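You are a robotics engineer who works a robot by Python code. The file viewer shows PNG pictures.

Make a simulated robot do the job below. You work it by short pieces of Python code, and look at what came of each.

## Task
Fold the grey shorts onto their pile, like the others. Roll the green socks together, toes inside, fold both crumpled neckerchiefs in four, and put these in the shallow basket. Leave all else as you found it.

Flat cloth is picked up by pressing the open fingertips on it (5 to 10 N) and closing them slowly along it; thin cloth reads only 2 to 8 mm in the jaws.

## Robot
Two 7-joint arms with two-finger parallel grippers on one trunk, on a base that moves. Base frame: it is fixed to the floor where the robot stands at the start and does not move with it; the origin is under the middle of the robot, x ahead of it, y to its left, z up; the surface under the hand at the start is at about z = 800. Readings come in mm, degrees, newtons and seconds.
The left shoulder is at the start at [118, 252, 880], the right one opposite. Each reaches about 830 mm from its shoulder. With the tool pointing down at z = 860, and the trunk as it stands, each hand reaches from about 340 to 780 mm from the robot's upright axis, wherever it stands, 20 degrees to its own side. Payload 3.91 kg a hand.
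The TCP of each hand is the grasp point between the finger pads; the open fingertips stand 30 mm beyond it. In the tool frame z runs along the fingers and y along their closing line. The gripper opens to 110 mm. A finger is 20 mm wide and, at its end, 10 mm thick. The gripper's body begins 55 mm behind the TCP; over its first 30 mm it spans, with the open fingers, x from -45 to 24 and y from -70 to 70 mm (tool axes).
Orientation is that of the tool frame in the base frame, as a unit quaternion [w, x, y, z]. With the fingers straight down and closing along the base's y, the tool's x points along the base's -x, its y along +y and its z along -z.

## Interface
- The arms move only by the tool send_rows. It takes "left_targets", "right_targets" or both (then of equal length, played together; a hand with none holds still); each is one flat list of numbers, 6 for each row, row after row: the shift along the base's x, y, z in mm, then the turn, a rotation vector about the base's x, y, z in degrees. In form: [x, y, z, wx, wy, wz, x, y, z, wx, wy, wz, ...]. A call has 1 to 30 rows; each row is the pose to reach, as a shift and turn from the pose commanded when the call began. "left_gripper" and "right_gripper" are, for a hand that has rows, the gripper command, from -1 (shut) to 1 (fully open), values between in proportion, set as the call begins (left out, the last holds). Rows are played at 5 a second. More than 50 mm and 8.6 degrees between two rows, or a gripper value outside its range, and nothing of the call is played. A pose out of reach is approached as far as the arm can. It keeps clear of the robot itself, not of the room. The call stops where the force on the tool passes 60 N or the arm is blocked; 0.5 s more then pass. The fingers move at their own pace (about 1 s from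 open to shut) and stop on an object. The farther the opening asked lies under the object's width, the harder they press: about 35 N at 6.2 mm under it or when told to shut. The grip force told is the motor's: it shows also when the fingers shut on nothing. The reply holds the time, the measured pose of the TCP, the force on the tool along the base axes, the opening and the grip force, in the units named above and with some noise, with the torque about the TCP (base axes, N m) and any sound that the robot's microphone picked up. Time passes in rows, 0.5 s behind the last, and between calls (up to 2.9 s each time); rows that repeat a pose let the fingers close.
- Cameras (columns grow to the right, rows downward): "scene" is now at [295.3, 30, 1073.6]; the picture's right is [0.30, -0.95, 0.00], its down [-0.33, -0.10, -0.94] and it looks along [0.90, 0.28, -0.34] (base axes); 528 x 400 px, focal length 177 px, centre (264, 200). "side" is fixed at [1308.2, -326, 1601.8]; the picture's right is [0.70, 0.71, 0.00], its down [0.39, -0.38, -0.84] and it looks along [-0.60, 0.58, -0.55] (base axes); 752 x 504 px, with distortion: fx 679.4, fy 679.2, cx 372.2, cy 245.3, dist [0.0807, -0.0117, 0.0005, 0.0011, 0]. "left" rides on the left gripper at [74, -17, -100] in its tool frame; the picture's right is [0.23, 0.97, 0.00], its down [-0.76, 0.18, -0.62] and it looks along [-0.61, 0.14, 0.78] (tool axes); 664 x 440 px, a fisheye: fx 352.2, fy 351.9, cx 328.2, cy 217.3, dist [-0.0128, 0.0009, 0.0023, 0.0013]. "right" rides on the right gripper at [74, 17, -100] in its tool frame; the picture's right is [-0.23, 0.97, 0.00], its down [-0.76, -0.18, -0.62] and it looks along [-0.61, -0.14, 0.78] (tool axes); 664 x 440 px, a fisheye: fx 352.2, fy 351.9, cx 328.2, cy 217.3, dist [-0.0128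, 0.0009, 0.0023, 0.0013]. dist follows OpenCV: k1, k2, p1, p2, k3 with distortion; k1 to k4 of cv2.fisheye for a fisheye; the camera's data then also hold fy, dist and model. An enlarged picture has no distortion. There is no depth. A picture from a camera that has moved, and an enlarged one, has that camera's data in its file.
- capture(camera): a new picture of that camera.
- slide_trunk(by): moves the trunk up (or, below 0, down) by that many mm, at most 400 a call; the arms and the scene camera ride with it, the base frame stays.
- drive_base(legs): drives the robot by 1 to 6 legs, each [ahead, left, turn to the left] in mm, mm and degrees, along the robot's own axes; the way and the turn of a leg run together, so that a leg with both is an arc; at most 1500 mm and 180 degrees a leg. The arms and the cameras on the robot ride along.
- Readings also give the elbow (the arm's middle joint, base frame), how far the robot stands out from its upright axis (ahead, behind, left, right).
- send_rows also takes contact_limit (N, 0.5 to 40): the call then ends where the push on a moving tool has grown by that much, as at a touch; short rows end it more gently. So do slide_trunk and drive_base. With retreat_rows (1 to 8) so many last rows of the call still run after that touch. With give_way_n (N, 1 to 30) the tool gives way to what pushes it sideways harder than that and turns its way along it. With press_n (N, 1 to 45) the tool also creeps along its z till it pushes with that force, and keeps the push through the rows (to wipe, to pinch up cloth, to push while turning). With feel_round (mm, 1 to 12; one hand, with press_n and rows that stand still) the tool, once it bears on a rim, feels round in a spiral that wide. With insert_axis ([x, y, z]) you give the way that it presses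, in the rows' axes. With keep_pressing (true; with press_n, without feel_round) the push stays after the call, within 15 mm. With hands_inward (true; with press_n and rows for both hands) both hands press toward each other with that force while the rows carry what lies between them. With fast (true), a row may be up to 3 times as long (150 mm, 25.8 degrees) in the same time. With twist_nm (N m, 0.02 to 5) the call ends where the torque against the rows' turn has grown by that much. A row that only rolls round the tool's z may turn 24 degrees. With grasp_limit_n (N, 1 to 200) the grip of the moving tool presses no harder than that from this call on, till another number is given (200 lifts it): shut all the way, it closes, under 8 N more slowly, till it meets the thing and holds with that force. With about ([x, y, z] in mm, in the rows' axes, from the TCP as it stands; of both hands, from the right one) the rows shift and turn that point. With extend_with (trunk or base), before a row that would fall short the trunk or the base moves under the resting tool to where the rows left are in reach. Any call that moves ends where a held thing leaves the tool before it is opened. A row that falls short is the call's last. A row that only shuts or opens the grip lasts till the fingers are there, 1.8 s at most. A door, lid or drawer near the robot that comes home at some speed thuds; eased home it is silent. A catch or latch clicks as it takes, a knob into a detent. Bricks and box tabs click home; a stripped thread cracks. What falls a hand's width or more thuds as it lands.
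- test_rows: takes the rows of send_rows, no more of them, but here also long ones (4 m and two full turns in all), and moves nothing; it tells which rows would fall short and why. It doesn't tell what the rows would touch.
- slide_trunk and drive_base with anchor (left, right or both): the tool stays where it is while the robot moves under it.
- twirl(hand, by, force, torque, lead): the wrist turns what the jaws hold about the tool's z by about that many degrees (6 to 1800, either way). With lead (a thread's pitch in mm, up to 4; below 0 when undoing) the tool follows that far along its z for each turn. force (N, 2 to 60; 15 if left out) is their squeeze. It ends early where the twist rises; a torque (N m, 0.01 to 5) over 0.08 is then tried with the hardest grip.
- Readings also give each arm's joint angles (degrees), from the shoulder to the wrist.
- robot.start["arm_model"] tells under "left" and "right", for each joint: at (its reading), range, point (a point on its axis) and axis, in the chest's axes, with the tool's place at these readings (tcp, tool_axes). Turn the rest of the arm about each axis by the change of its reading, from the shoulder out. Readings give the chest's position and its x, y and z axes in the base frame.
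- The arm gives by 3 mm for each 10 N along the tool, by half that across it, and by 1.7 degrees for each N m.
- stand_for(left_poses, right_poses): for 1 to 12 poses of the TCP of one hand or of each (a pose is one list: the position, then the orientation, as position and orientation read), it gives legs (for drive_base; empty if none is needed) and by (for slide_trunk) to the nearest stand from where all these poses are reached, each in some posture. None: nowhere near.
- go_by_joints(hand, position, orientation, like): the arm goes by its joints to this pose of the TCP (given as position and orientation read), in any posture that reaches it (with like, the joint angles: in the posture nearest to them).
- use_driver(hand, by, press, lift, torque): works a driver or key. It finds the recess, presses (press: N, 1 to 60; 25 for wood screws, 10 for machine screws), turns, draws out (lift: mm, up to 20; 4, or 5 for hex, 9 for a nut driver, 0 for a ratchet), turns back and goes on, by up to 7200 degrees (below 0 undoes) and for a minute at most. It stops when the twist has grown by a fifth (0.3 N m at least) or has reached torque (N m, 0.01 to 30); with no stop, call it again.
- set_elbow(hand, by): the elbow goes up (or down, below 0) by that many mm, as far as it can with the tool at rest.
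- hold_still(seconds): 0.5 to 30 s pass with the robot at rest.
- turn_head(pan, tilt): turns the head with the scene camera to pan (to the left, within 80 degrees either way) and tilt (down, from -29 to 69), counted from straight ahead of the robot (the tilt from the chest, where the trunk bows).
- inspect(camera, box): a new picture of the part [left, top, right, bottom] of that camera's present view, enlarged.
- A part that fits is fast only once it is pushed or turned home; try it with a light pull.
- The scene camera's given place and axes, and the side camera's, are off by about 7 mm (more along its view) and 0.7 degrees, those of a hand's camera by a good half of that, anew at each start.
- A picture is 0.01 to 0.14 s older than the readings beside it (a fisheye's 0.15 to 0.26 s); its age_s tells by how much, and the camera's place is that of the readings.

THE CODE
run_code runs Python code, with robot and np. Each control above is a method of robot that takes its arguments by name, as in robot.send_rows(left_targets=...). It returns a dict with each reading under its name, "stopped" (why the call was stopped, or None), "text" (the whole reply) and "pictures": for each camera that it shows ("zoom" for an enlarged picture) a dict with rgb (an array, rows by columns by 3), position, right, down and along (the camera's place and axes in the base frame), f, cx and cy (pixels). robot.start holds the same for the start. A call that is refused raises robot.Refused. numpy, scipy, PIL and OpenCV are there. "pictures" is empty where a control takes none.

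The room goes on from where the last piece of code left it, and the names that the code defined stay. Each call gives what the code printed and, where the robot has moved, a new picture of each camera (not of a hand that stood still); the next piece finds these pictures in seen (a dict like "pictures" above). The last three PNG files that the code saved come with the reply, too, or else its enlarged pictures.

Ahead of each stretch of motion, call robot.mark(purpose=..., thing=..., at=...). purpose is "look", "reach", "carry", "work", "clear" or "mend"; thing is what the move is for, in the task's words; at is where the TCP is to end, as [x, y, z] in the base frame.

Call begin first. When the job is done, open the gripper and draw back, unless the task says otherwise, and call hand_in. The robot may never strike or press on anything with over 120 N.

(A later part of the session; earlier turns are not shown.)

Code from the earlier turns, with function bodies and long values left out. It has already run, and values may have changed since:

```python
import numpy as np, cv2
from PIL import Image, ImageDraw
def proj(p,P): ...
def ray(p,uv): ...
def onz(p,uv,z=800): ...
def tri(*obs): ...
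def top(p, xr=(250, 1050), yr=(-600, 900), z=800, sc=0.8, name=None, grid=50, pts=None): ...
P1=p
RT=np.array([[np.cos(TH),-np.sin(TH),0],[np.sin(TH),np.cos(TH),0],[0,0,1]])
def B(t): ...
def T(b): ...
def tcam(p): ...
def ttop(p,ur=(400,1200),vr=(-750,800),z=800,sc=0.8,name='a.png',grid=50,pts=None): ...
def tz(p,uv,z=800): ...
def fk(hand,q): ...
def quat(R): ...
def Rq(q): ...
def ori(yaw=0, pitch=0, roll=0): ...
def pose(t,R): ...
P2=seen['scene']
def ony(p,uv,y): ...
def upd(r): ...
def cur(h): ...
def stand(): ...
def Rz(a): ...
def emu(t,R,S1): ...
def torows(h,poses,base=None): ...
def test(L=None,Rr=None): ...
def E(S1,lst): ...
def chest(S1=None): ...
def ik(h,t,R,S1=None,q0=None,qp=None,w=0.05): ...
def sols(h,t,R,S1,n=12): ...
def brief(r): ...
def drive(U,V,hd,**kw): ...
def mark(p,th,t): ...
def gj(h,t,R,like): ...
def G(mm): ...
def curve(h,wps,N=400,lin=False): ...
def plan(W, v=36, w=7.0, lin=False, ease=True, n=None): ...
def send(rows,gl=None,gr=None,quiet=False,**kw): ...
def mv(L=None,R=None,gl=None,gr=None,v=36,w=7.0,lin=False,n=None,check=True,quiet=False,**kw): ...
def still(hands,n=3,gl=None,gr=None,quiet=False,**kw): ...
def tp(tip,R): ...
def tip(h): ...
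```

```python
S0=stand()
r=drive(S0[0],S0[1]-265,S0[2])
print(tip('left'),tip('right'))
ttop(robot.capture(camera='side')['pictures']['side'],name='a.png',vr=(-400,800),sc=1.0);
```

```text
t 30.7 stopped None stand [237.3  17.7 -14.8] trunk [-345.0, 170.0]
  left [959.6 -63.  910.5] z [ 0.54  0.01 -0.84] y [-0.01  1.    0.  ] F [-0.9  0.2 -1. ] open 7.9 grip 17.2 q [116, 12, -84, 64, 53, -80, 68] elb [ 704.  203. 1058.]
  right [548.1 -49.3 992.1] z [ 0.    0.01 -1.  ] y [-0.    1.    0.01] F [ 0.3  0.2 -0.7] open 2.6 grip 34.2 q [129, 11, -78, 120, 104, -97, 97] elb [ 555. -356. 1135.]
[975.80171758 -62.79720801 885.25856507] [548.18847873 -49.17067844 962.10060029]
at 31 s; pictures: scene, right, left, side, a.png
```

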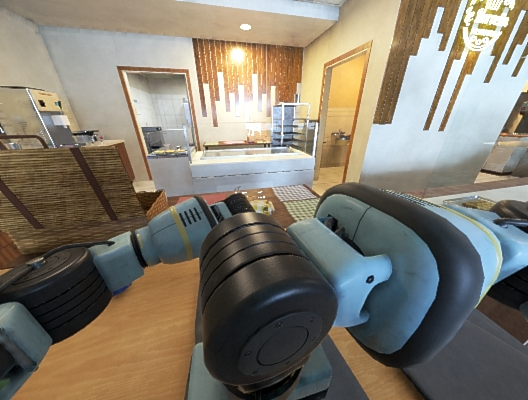

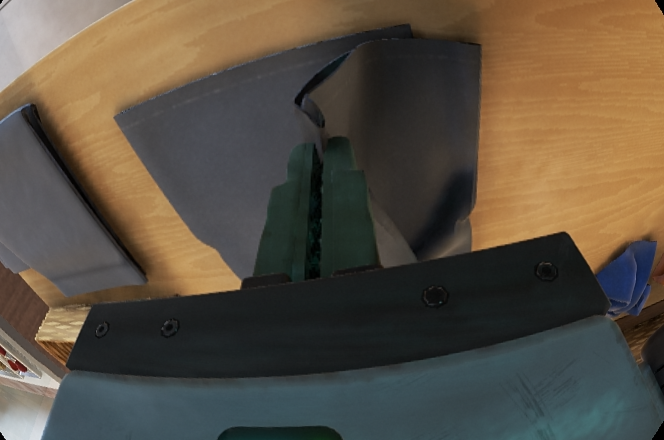

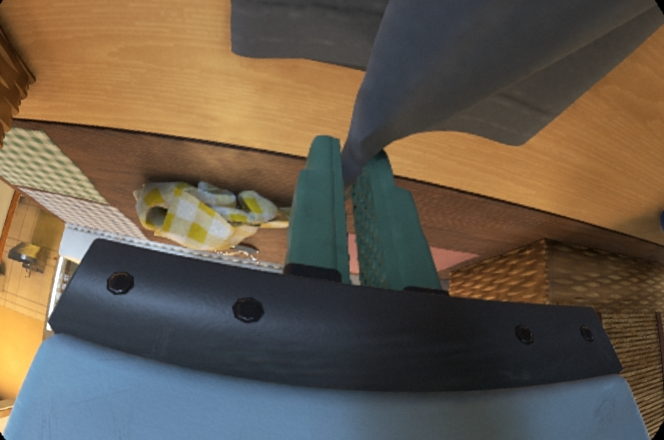

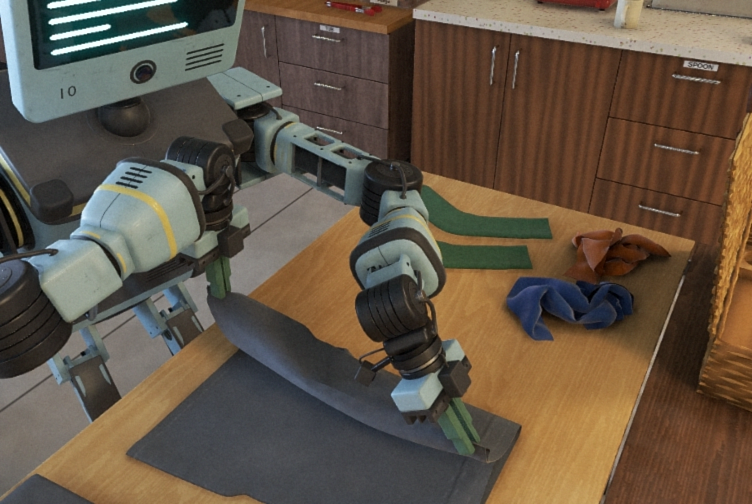

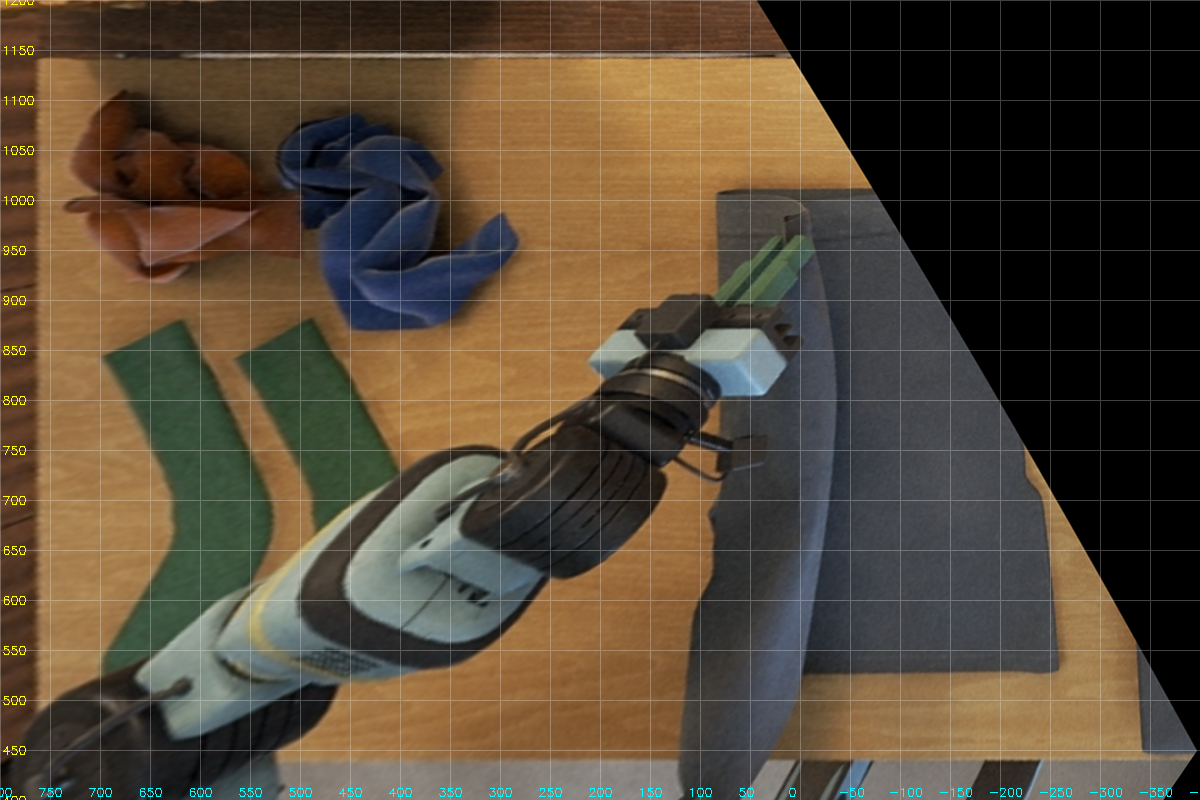

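```python
print('hem corner',tz(seen['right'],[(113,118),(410,24),(481,44)],803),'waist',tz(seen['left'],[(232,53),(521,145)],810))
Lw=[tp([976,-95,865],ori(0,35,8)),tp([976,-120,822],ori(0,36,18))]
Rw=[tp([548,-180,905],ori(0,0,20)),tp([548,-240,822],ori(0,0,40))]
r=mv(L=Lw,R=Rw,v=24,w=5)
print(tip('left'),tip('right'))
```

```text
hem corner [[ 529.7 -260.7  803. ]
 [ 521.2   26.   803. ]
 [ 545.5   86.5  803. ]] waist [[ 997.8 -125.5  810. ]
 [1013.6   84.   810. ]]
t 34.2 stopped None stand [237.2  17.4 -14.8] trunk [-345.0, 170.0]
  left [ 958.  -127.4  846.2] z [ 0.59  0.25 -0.77] y [-0.    0.95  0.31] F [-1.2 -0.2 -0.9] open 7.9 grip 17.3 q [112, -16, -92, 23, 46, -76, 56] elb [ 640.   53. 1034.]
  right [ 548.1 -259.6  845. ] z [ 0.    0.64 -0.77] y [0.   0.77 0.64] F [0.7 0.2 0.5] open 2.6 grip 35.3 q [90, 68, -72, 126, 107, -63, 33] elb [ 299. -564. 1011.]
  >> left joints allow a turn about the tool's z of: [110.0, -120.0]
  >> right joints allow a turn about the tool's z of: [140.0, -200.0]
[ 975.73915856 -119.93050488  823.20338578] [ 548.19200945 -240.47718124  821.8855607 ]
at 34 s; pictures: scene, right, left, side
```

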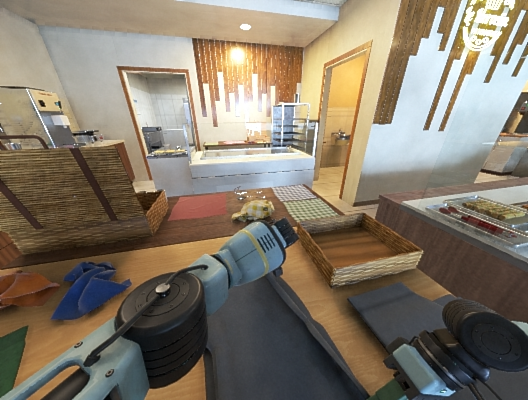

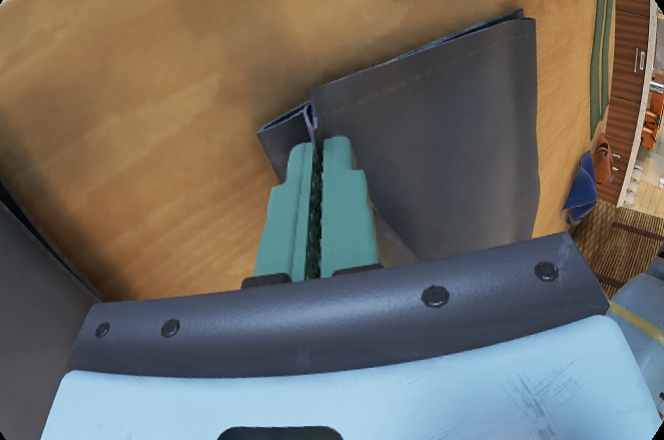

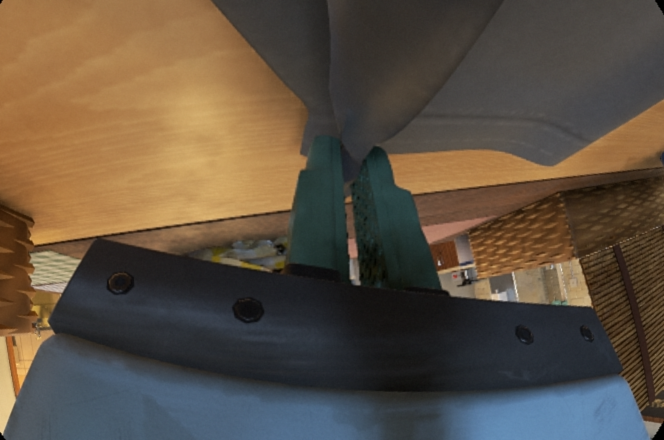

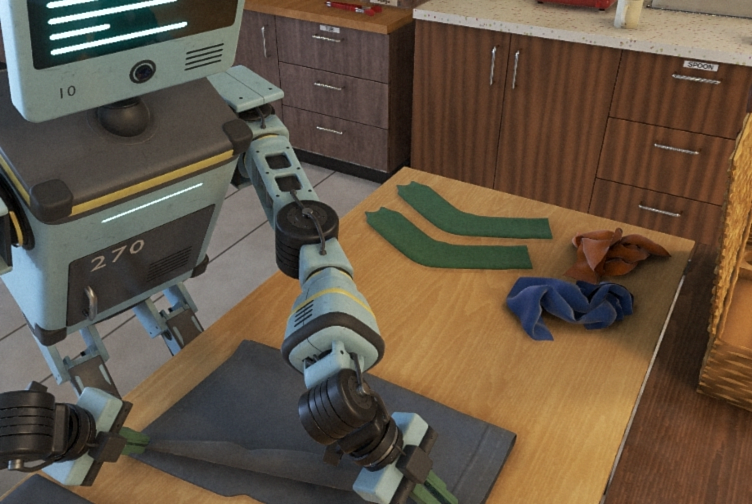

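```python
z=robot.inspect(camera='side',box=[100,330,520,504])['pictures']['zoom'];Image.fromarray(z['rgb']).save('a.png')
z=robot.inspect(camera='scene',box=[190,250,410,400])['pictures']['zoom'];Image.fromarray(z['rgb']).save('b.png')
ttop(seen['scene'],name='c.png',ur=(480,1080),vr=(-350,200),sc=1.4,z=808);
```

```text
at 34 s; pictures: a.png, b.png, c.png
```

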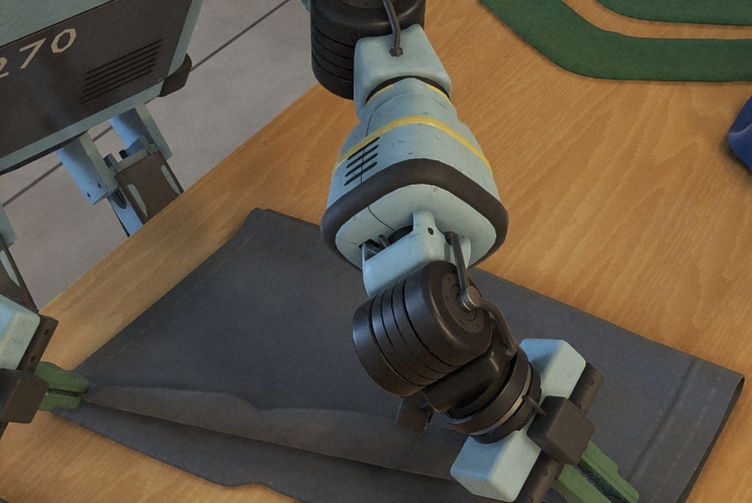

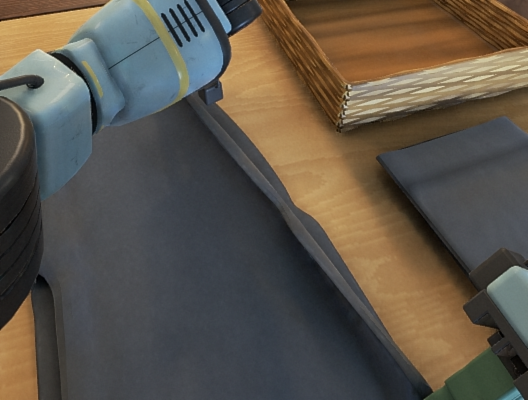

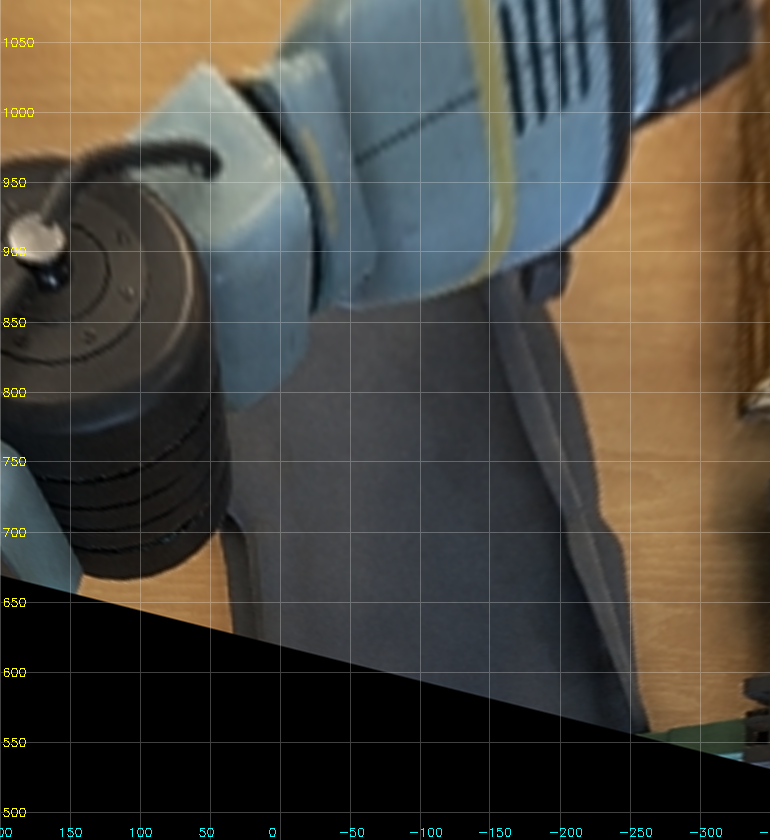

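```python
mark('clear','grey shorts',[560,-300,930])
tl,Rl=cur('left');tr,Rr_=cur('right')
rows={'left':[(tl+[-1,0,-2],Rl),(tl+[-3,0,-4],Rl),(tl+[-3,0,-4],Rl)],'right':[(tr+[2,0,0],Rr_),(tr+[3,0,0],Rr_),(tr+[3,0,0],Rr_)]}
rest=plan({'left':[(tl+[-25,-20,22],Rl),([880,-135,940],ori(0,30,10))],'right':[(tr+[5,-28,20],Rr_),([560,-310,935],ori(0,0,25))]},v=26,w=5)
for h in rows: rows[h]+=rest[h][1:]
print(test(rows['left'],rows['right']))
r=send(rows,gl=28,gr=24)
```

```text
every row is in reach
t 36.6 stopped None stand [237.2  17.4 -14.8] trunk [-345.0, 170.0]
  left [ 879.8 -134.8  939.7] z [ 0.5   0.15 -0.86] y [0.   0.98 0.17] F [-0.1 -0.2 -0.7] open 27.7 grip 0.0 q [120, -1, -84, 61, 54, -96, 71] elb [ 686.  128. 1077.]
  right [ 559.8 -310.5  935.1] z [-0.    0.43 -0.9 ] y [-0.    0.9   0.43] F [-0.5 -0.2  0.2] open 24.4 grip 0.0 q [103, 68, -65, 125, 109, -84, 41] elb [ 313. -567. 1048.]
  >> left joints allow a turn about the tool's z of: [240.0, -130.0]
  >> right joints allow a turn about the tool's z of: [130.0, -210.0]
at 37 s; pictures: scene, right, left, side
```

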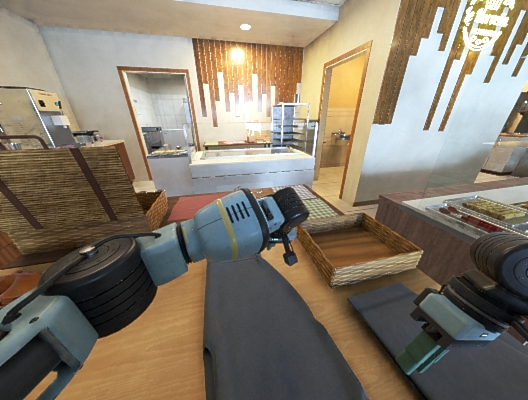

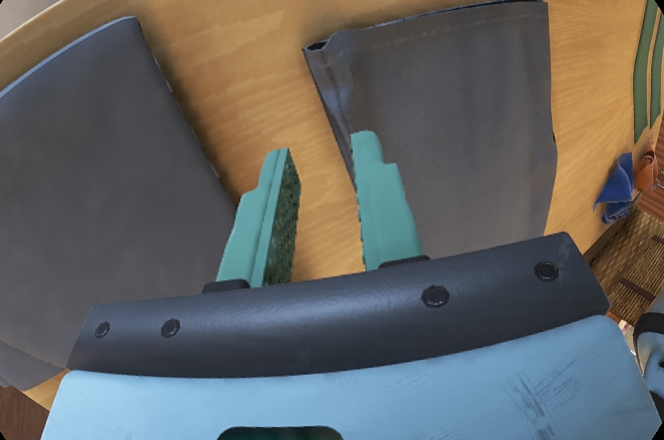

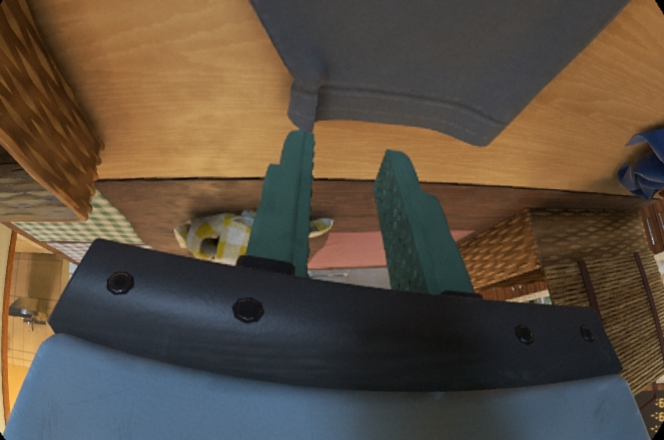

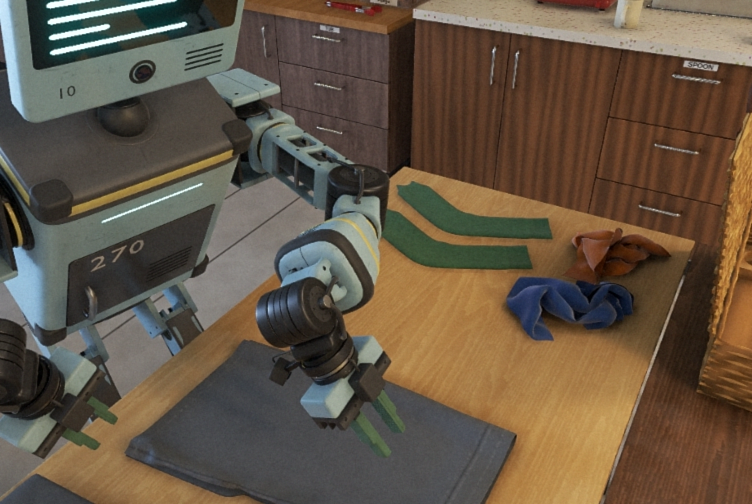

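```python
print('counter foot',tz(P1,[(447,332),(410,305),(527,312)],0))
print('counter corner top',tri((tcam(P1),(362,160)),(tcam(P2),(352,183))),tri((tcam(P1),(447,332)),(tcam(P2),(421,342))))
ttop(seen['scene'],name='c.png',ur=(480,1080),vr=(-350,200),sc=1.4,z=806)
ttop(seen['side'],name='b.png',ur=(480,1080),vr=(-350,200),sc=1.4,z=806)
mark('reach','grey shorts',[738,40,835])
r=mv(L=[([738,38,925],ori(-90))],R=[([738,-196,925],ori(90))],gl=72,gr=72,w=8)
```

```text
counter foot [[  595.9 -1193.1     0. ]
 [  767.3 -1147.3     0. ]
 [  555.6 -1790.      0. ]]
counter corner top (array([ 1441.6, -1164.6,   768.1]), [2.1, 2.1]) (array([  567.3, -1093.7,    94.6]), [1.3, 1.3])
t 39.7 stopped None stand [237.2  17.3 -14.8] trunk [-345.0, 170.0]
  left [737.9  37.6 924.9] z [-0.  0. -1.] y [ 1. -0. -0.] F [ 0.2  0.  -0.1] open 71.9 grip 0.2 q [116, 36, -78, 109, 89, -100, -3] elb [ 693.  338. 1063.]
  right [ 738.1 -195.5  924.7] z [ 0. -0. -1.] y [-1.  0. -0.] F [-0.3  0.2  0. ] open 71.9 grip 0.0 q [117, 22, -78, 90, 86, -101, -38] elb [ 529. -416. 1061.]
  >> left joints allow a turn about the tool's z of: [170.0, -170.0]
  >> right joints allow a turn about the tool's z of: [210.0, -130.0]
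at 40 s; pictures: scene, right, left, side, c.png, b.png
```

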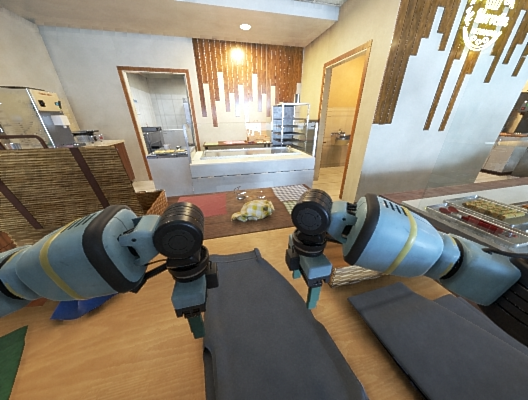

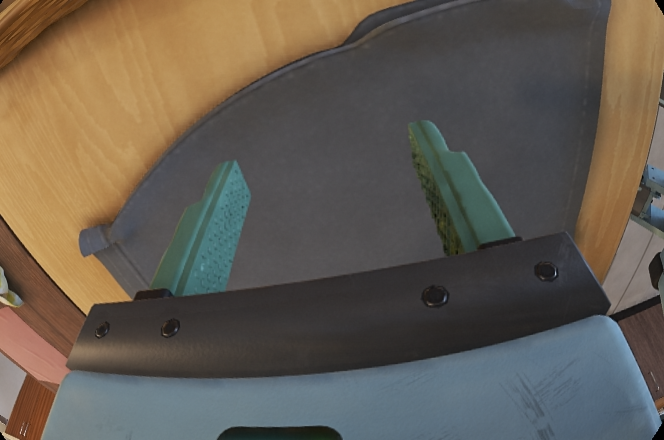

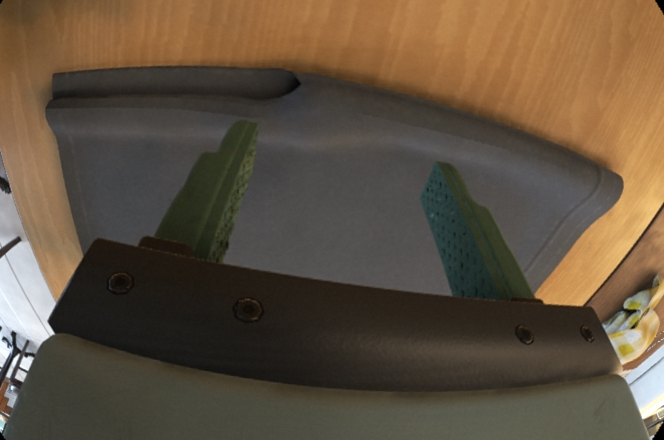

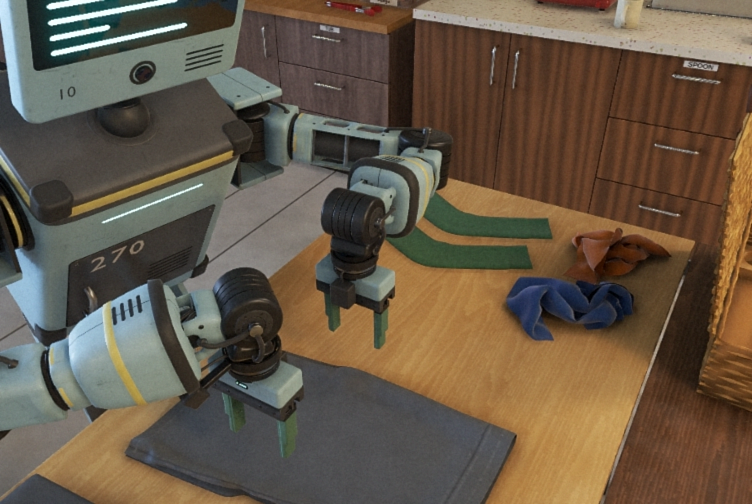

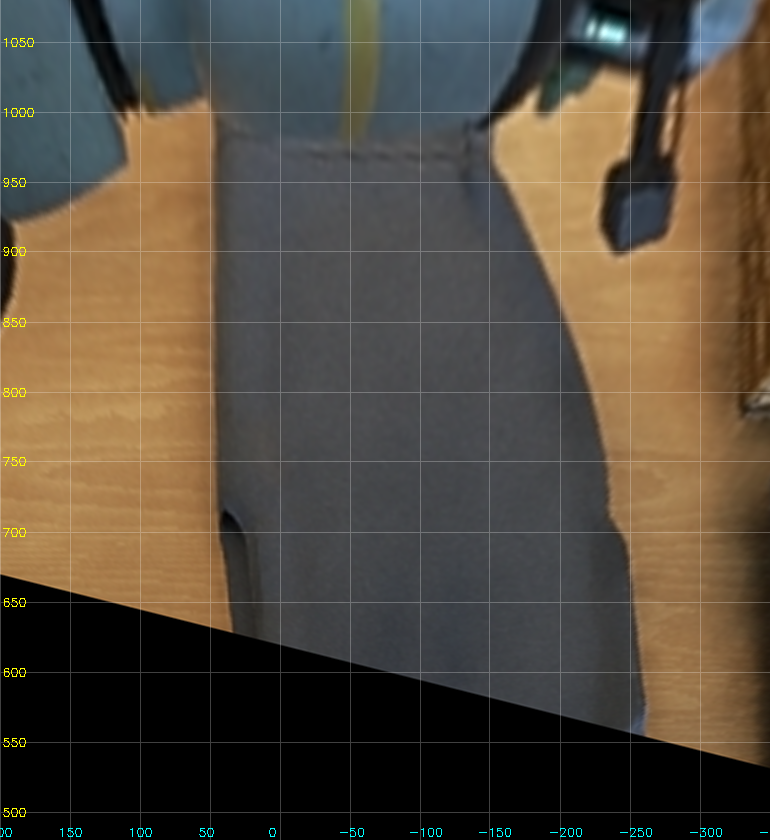

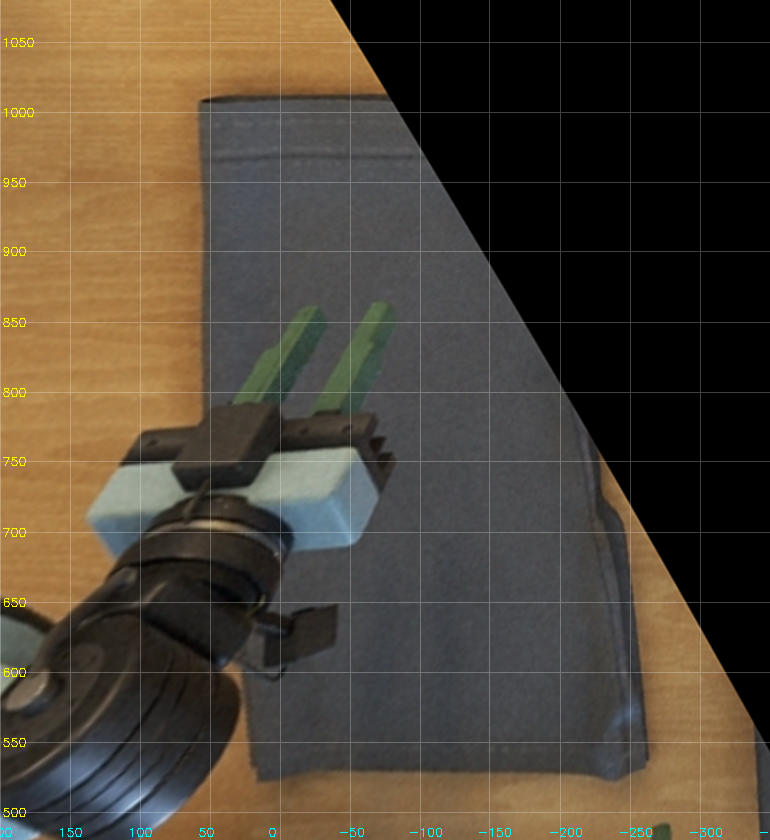

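```python
print(tz(seen['left'],[(300,75),(298,88),(250,103),(52,75),(50,108),(622,180)],810))
print(tz(seen['right'],[(340,47),(280,70),(82,238),(600,5)],808))
def pinch(hands,f=7,lim=35,n1=4,n2=7):
    r=still(hands,n=n1,press_n=f,insert_axis=[0,0,-1],quiet=True)
    print('pressed',[(h,tip(h).round(1),r[h+'_wrist_force'][2]) for h in hands])
    return still(hands,n=n2,gl=0 if 'left' in hands else None,gr=0 if 'right' in hands else None,press_n=f,insert_axis=[0,0,-1],grasp_limit_n=lim)
r=mv(L=[([738,6,875],None),([738,4,843],None)],R=[([738,-192,875],None),([738,-192,843],None)],v=28,quiet=True)
mark('work','grey shorts',[738,4,835])
r=pinch(['left','right'],f=9,lim=200,n1=5,n2=8) if False else pinch(['left','right'],f=9,lim=40,n1=5,n2=8)
```

```text
[[ 716.7   50.3  810. ]
 [ 717.2   41.6  810. ]
 [ 688.5   25.5  810. ]
 [ 526.4   30.5  810. ]
 [ 520.1    2.3  810. ]
 [1018.4   52.1  810. ]]
[[ 723.5 -227.   808. ]
 [ 763.1 -221.4  808. ]
 [1010.4 -131.1  808. ]
 [ 531.6 -241.8  808. ]]
pressed [('left', array([738.4,   3.8, 805.9]), 9.1), ('right', array([ 737.6, -192. ,  805.9]), 9.2)]
t 45.5 stopped None stand [237.2  17.4 -14.8] trunk [-345.0, 170.0]
  left [737.8   3.6 836.1] z [ 0.   -0.01 -1.  ] y [ 1. -0.  0.] F [ 0.5 -1.   9.4] open 13.9 grip 34.3 q [108, 30, -83, 104, 79, -93, -3] elb [ 694.  310. 1015.]
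  right [ 737.5 -191.8  836.1] z [ 0.01  0.   -1.  ] y [-1.    0.   -0.01] F [-1.   1.8  9.2] open 9.6 grip 33.7 q [109, 22, -82, 90, 78, -92, -38] elb [ 523. -415. 1017.]
  >> left joints allow a turn about the tool's z of: [170.0, -180.0]
  >> right joints allow a turn about the tool's z of: [220.0, -130.0]
at 46 s; pictures: scene, right, left, side
```

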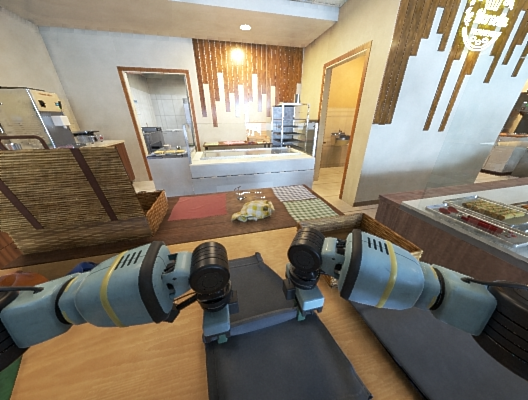

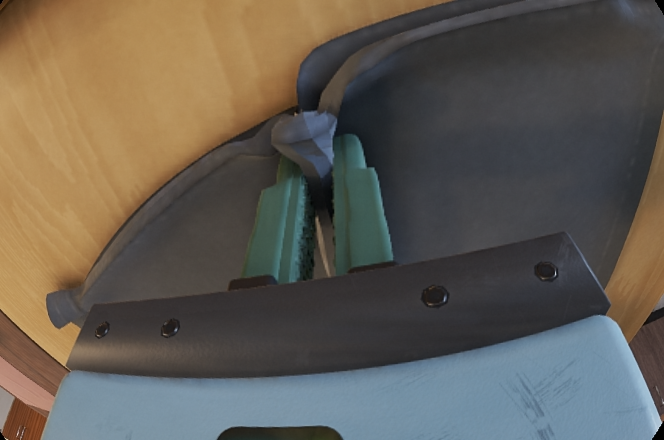

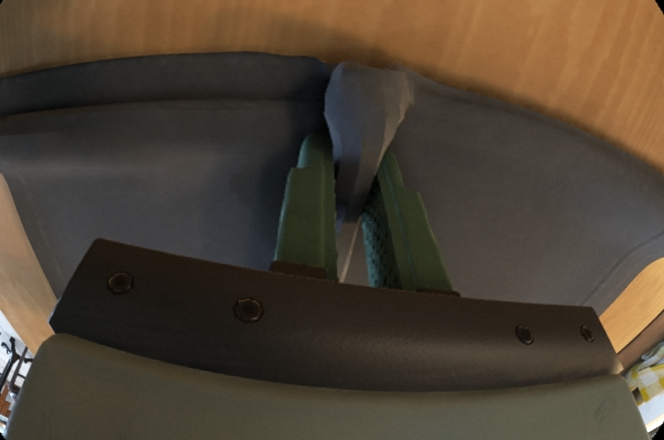

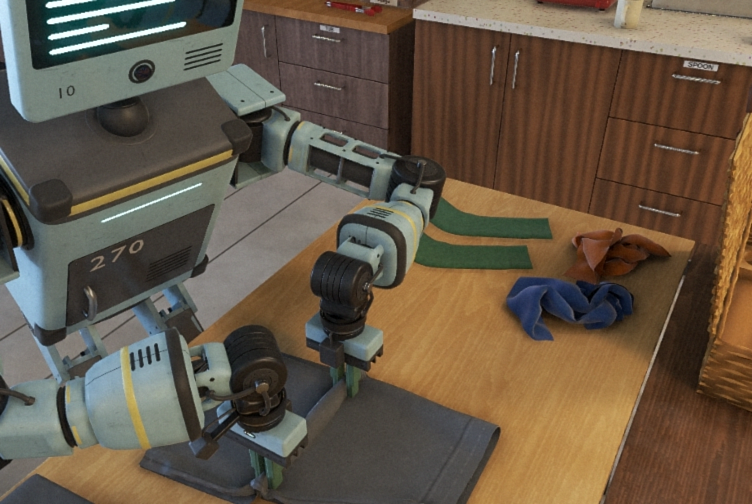

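```python
mark('work','grey shorts',[738,4,1140])
r=mv(L=[([738,4,930],None)],R=[([738,-192,930],None)],v=22)
```

```text
t 47.1 stopped None stand [237.2  17.4 -14.8] trunk [-345.0, 170.0]
  left [738.6   4.  925.6] z [-0.   -0.01 -1.  ] y [ 1.  0. -0.] F [ 0.1 -1.1 -1.2] open 10.6 grip 32.0 q [115, 30, -76, 104, 88, -101, -2] elb [ 701.  305. 1056.]
  right [ 738.7 -192.2  925.8] z [ 0.01 -0.   -1.  ] y [-1.    0.01 -0.01] F [-0.2  1.6 -1.1] open 9.6 grip 33.3 q [116, 22, -77, 90, 85, -101, -37] elb [ 531. -415. 1058.]
  >> left joints allow a turn about the tool's z of: [170.0, -170.0]
  >> right joints allow a turn about the tool's z of: [210.0, -130.0]
at 47 s; pictures: scene, right, left, side
```

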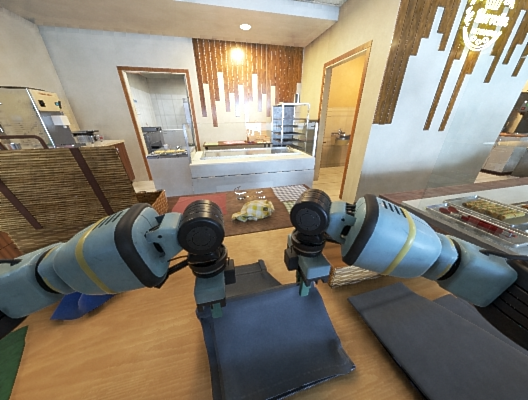

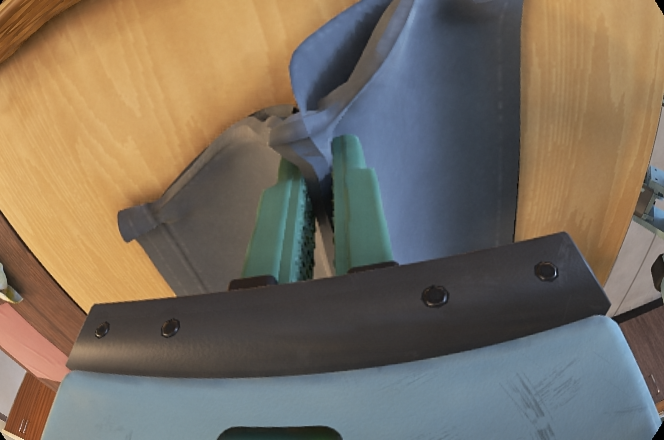

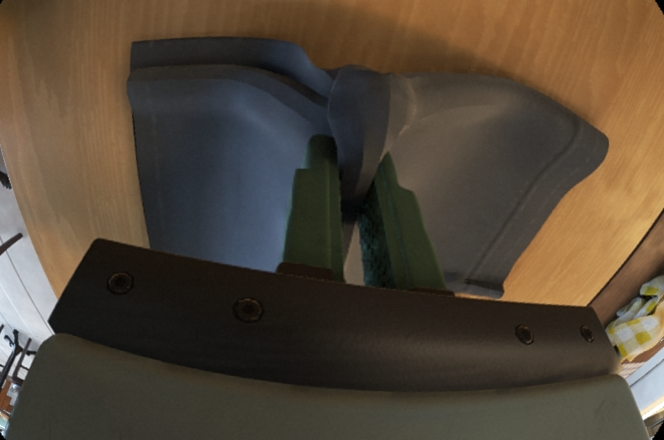

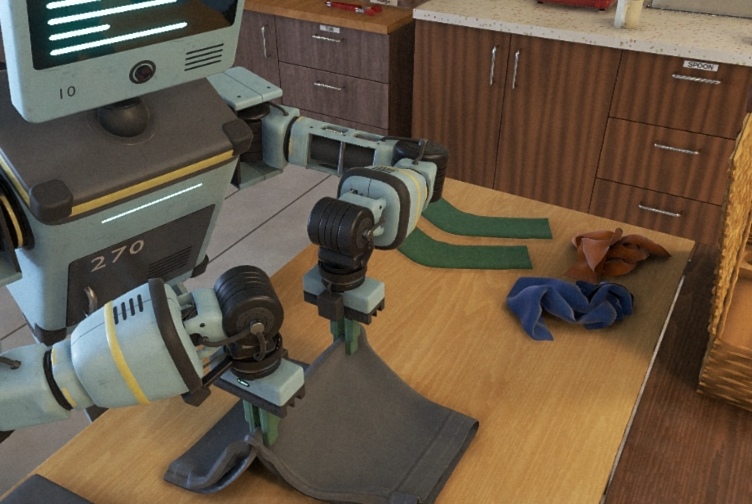

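```python
for S1,pe in[((90,-494,0),45),((50,-494,0),50),((10,-494,0),55),((50,-400,-14.8),50),((20,-400,-14.8),55)]:
    L=E(S1,[tp([750,-394,1105],ori(-90,35)),tp([620,-394,950],ori(-90,45)),tp([490,-394,845],ori(-90,pe)),tp([440,-394,880],ori(-90,pe))])
    R_=E(S1,[tp([750,-590,1105],ori(90,35)),tp([620,-590,950],ori(90,45)),tp([490,-590,845],ori(90,pe)),tp([440,-590,880],ori(90,pe))])
    print(S1,pe,test(L,R_))
```

```text
(90, -494, 0) 45 left hand would fall short: row 3, 4 (row 3: joint 4 at its end (1 is at the shoulder); short by 25.0 mm and 0.0 degrees; the last pose is in reach with the trunk moved by 100.0 mm; with extend_with the robot looks for a place from which the rows are in reach)
right hand would fall short: row 3, 4 (row 3: joint 4 at its end (1 is at the shoulder); short by 32.0 mm and 0.0 degrees; the last pose is in reach with the trunk moved by 100.0 mm; with extend_with the robot looks for a place from which the rows are in reach)
(50, -494, 0) 50 left hand would fall short: row 4 (row 4: joint 4 at its end (1 is at the shoulder); short by 44.0 mm and 0.0 degrees; the last pose is in reach with the trunk moved by 100.0 mm; with extend_with the robot looks for a place from which the rows are in reach)
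right hand would fall short: row 4 (row 4: joint 4 at its end (1 is at the shoulder); short by 49.0 mm and 0.0 degrees; the last pose is in reach with the trunk moved by 100.0 mm; with extend_with the robot looks for a place from which the rows are in reach)
(10, -494, 0) 55 left hand would fall short: row 4 (row 4: joint 4 at its end (1 is at the shoulder); short by 11.0 mm and 0.0 degrees; the last pose is in reach with the trunk moved by 50.0 mm; with extend_with the robot looks for a place from which the rows are in reach)
right hand would fall short: row 4 (row 4: joint 4 at its end (1 is at the shoulder); short by 16.0 mm and 0.0 degrees; the last pose is in reach with the trunk moved by 50.0 mm; with extend_with the robot looks for a place from which the rows are in reach)
(50, -400, -14.8) 50 left hand would fall short: row 4 (row 4: joint 4 at its end (1 is at the shoulder); short by 20.0 mm and 0.0 degrees; the last pose is in reach with the trunk moved by 50.0 mm; with extend_with the robot looks for a place from which the rows are in reach)
right hand would fall short: row 4 (row 4: joint 4 at its end (1 is at the shoulder); short by 28.0 mm and 0.0 degrees; the last pose is in reach with the trunk moved by 50.0 mm; with extend_with the robot looks for a place from which the rows are in reach)
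(20, -400, -14.8) 55 right hand would fall short: row 4 (row 4: joint 4 at its end (1 is at the shoulder); short by 5.0 mm and 0.0 degrees; the last pose is in reach with the trunk moved by 50.0 mm; with extend_with the robot looks for a place from which the rows are in reach)
at 47 s; pictures: scene, side
```

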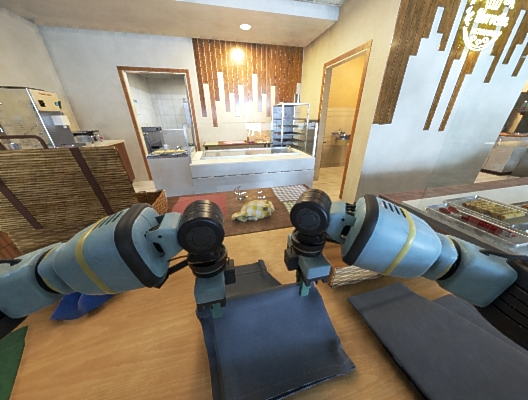

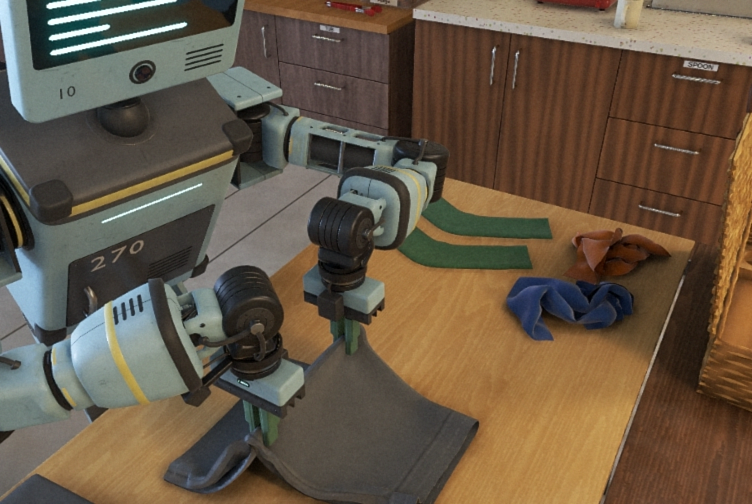

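```python
S1=(0,-410,-14.8)
L=E(S1,[tp([760,-394,1105],ori(-90,40)),tp([620,-394,950],ori(-90,45)),tp([490,-394,845],ori(-90,55)),tp([440,-394,880],ori(-90,55))])
R_=E(S1,[tp([760,-590,1105],ori(90,40)),tp([620,-590,950],ori(90,45)),tp([490,-590,845],ori(90,55)),tp([440,-590,880],ori(90,55))])
print(test(L,R_))
mark('carry','grey shorts',[740,-394,1130])
r=mv(L=[tp([740,4,1010],ori(-90,8)),tp([800,20,1115],ori(-90,35))],R=[tp([740,-192,1010],ori(90,8)),tp([800,-176,1115],ori(90,35))],v=28,w=6)
```

```text
right hand would fall short: row 1 (row 1: the arm is stretched; short by 10.0 mm and 1.0 degrees; another posture of the arm reaches the last pose; with extend_with the robot looks for a place from which the rows are in reach)
t 49.8 stopped None stand [237.2  17.3 -14.8] trunk [-345.0, 170.0]
  left [ 783.2   20.6 1139.1] z [ 0.57  0.   -0.82] y [ 0.82 -0.    0.57] F [-0.4 -2.6 -2. ] open 10.6 grip 31.5 q [147, 31, -83, 106, 82, -103, -4] elb [ 670.  318. 1216.]
  right [ 783.  -176.  1139.7] z [ 0.57  0.   -0.82] y [-0.82 -0.01 -0.57] F [-0.3  3.6 -1.4] open 9.2 grip 32.3 q [139, 22, -76, 93, 79, -91, -35] elb [ 512. -414. 1185.]
  >> left joints allow a turn about the tool's z of: [160.0, -170.0]
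  >> right joints allow a turn about the tool's z of: [210.0, -130.0]
at 50 s; pictures: scene, right, left, side
```

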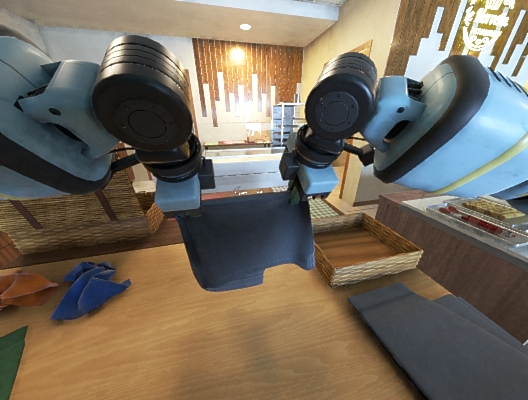

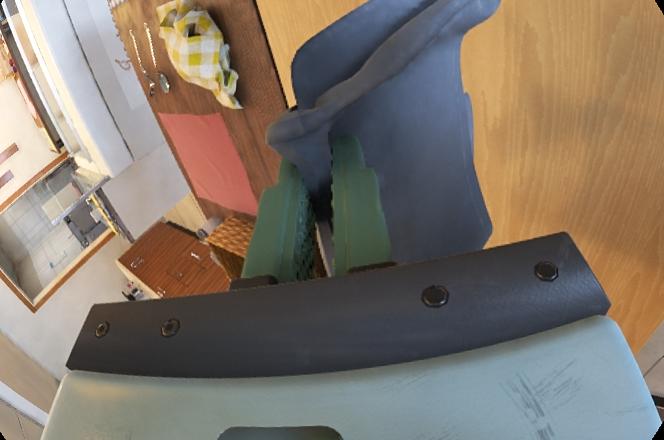

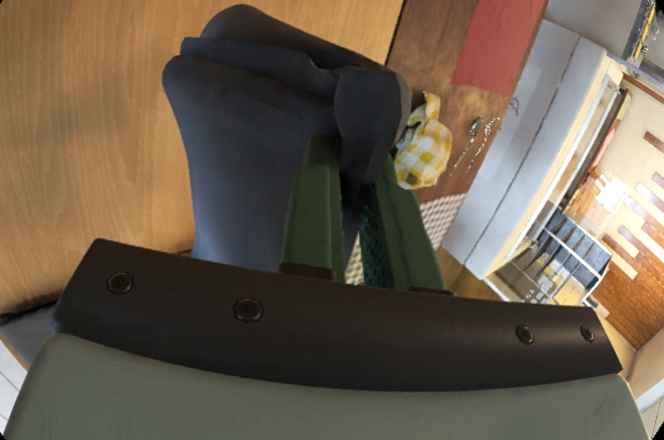

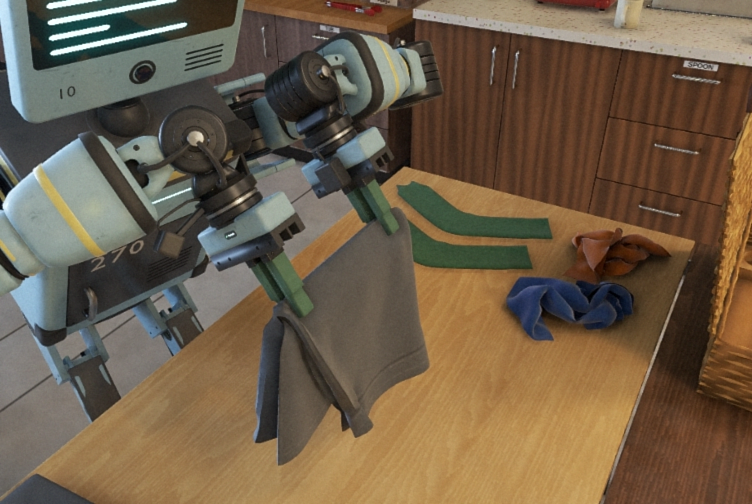

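```python
sc_=tcam(seen['scene']);sd_=tcam(seen['side'])
print('waist L',tri((sc_,(207,291)),(sd_,(428,371))),'waist R',tri((sc_,(262,283)),(sd_,(358,437))),'hem R',tri((sc_,(311,270)),(sd_,(280,463))),tri((sc_,(311,270)),(sd_,(257,442))))
r=drive(8,-415,-14.8)
print(tip('left'),tip('right'))
```

```text
waist L (array([848.2,  49.2, 844.1]), [18.9, 18.9]) waist R (array([ 824.5, -111.6,  849.4]), [11.2, 11.2]) hem R (array([ 786. , -237.5,  907.2]), [13.3, 13.3]) (array([ 760.1, -231.9,  929.3]), [3.3, 3.3])
t 57.5 stopped None stand [  13.6 -410.   -14.3] trunk [-345.0, 170.0]
  left [ 557.7 -409.  1139.4] z [ 0.57  0.01 -0.82] y [0.82 0.   0.57] F [-0.2 -2.3 -1.9] open 10.6 grip 31.8 q [147, 31, -83, 106, 82, -103, -4] elb [ 443. -112. 1216.]
  right [ 558.6 -605.4 1139.2] z [ 0.57  0.   -0.82] y [-0.82 -0.01 -0.57] F [-0.3  3.4 -1.4] open 9.2 grip 32.1 q [139, 22, -76, 93, 79, -91, -35] elb [ 290. -845. 1184.]
[ 574.95831973 -408.79685748 1114.82703819] [ 575.60603425 -605.2789891  1114.45726342]
at 57 s; pictures: scene, right, left, side
```

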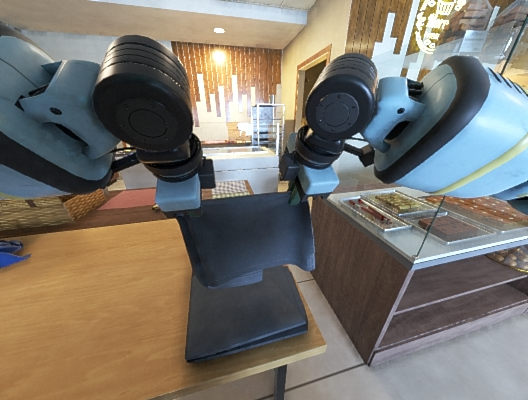

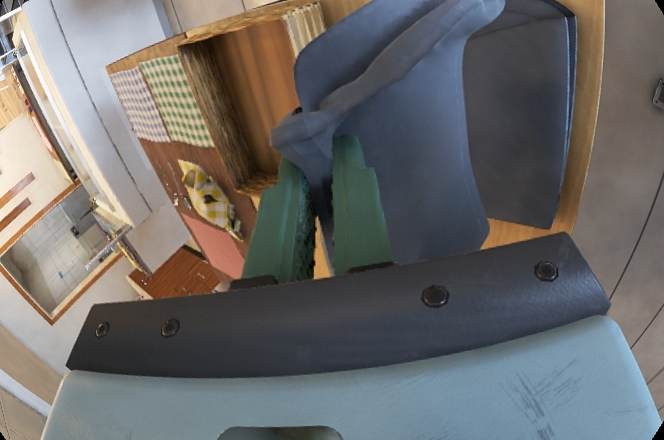

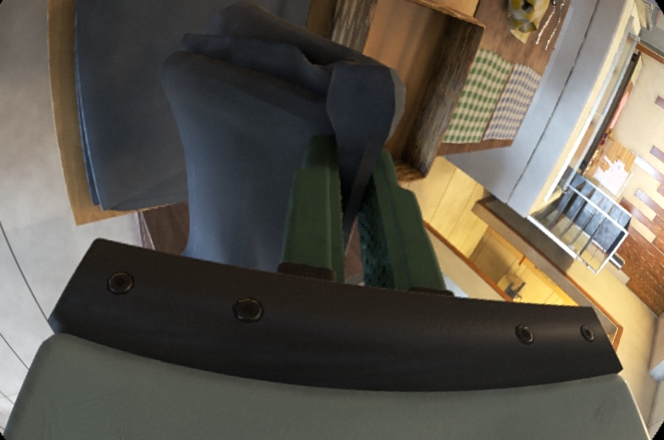

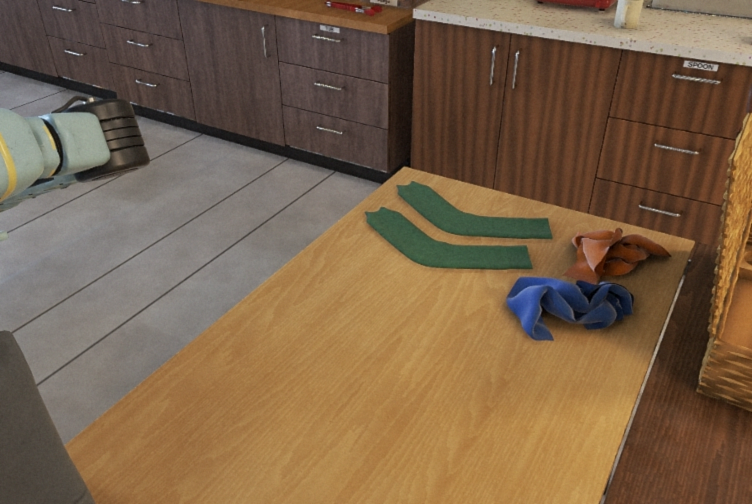

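```python
a=tcam(seen['right']);b=tcam(seen['left']);c=tcam(seen['scene'])
print('near right top',tri((a,(568,14)),(b,(103,209)),(c,(307,322))))
print('near left top',tri((a,(550,228)),(c,(187,355))))
print(tz(seen['right'],[(568,14),(550,228)],828),tz(seen['left'],[(103,209),(76,0)],828),tz(seen['scene'],[(307,322),(187,355),(191,280)],828))
print('table corner',tz(seen['left'],[(78,224)]),tz(seen['scene'],[(326,345)]))
print('cloth',tri((b,(245,3)),(c,(207,291))),tri((a,(503,5)),(c,(311,270))),tri((b,(163,68)),(a,(490,237))))
print('basket',tz(seen['right'],[(178,45),(237,190),(283,17)],880),tz(seen['left'],[(483,25),(428,176)],880))
ttop(seen['right'],name='a.png',ur=(400,1150),vr=(-750,-250),z=828,sc=1.1)
ttop(seen['left'],name='b.png',ur=(400,1150),vr=(-750,-250),z=828,sc=1.1);
```

```text
near right top (array([ 477.1, -632.5,  821.3]), [2.4, 1.7, 3.8])
near left top (array([ 469.8, -359.7,  832.6]), [0.2, 0.2])
[[ 478.  -631.   828. ]
 [ 469.6 -355.6  828. ]] [[ 477.7 -625.3  828. ]
 [ 465.3 -368.3  828. ]] [[ 472.9 -633.9  828. ]
 [ 472.  -358.7  828. ]
 [ 671.4 -343.   828. ]]
table corner [[ 435.6 -662.3  800. ]] [[ 429.8 -664.   800. ]]
cloth (array([ 679.8, -381. ,  757.3]), [0.3, 0.3]) (array([ 525.1, -651.9,  945.3]), [5.1, 5.1]) (array([ 538.1, -417.4,  938.9]), [2.1, 2.1])
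basket [[1049.9 -643.8  880. ]
 [1046.1 -325.8  880. ]
 [ 794.7 -645.1  880. ]] [[1046.4 -320.3  880. ]
 [1066.5 -644.2  880. ]]
at 57 s; pictures: a.png, b.png
```

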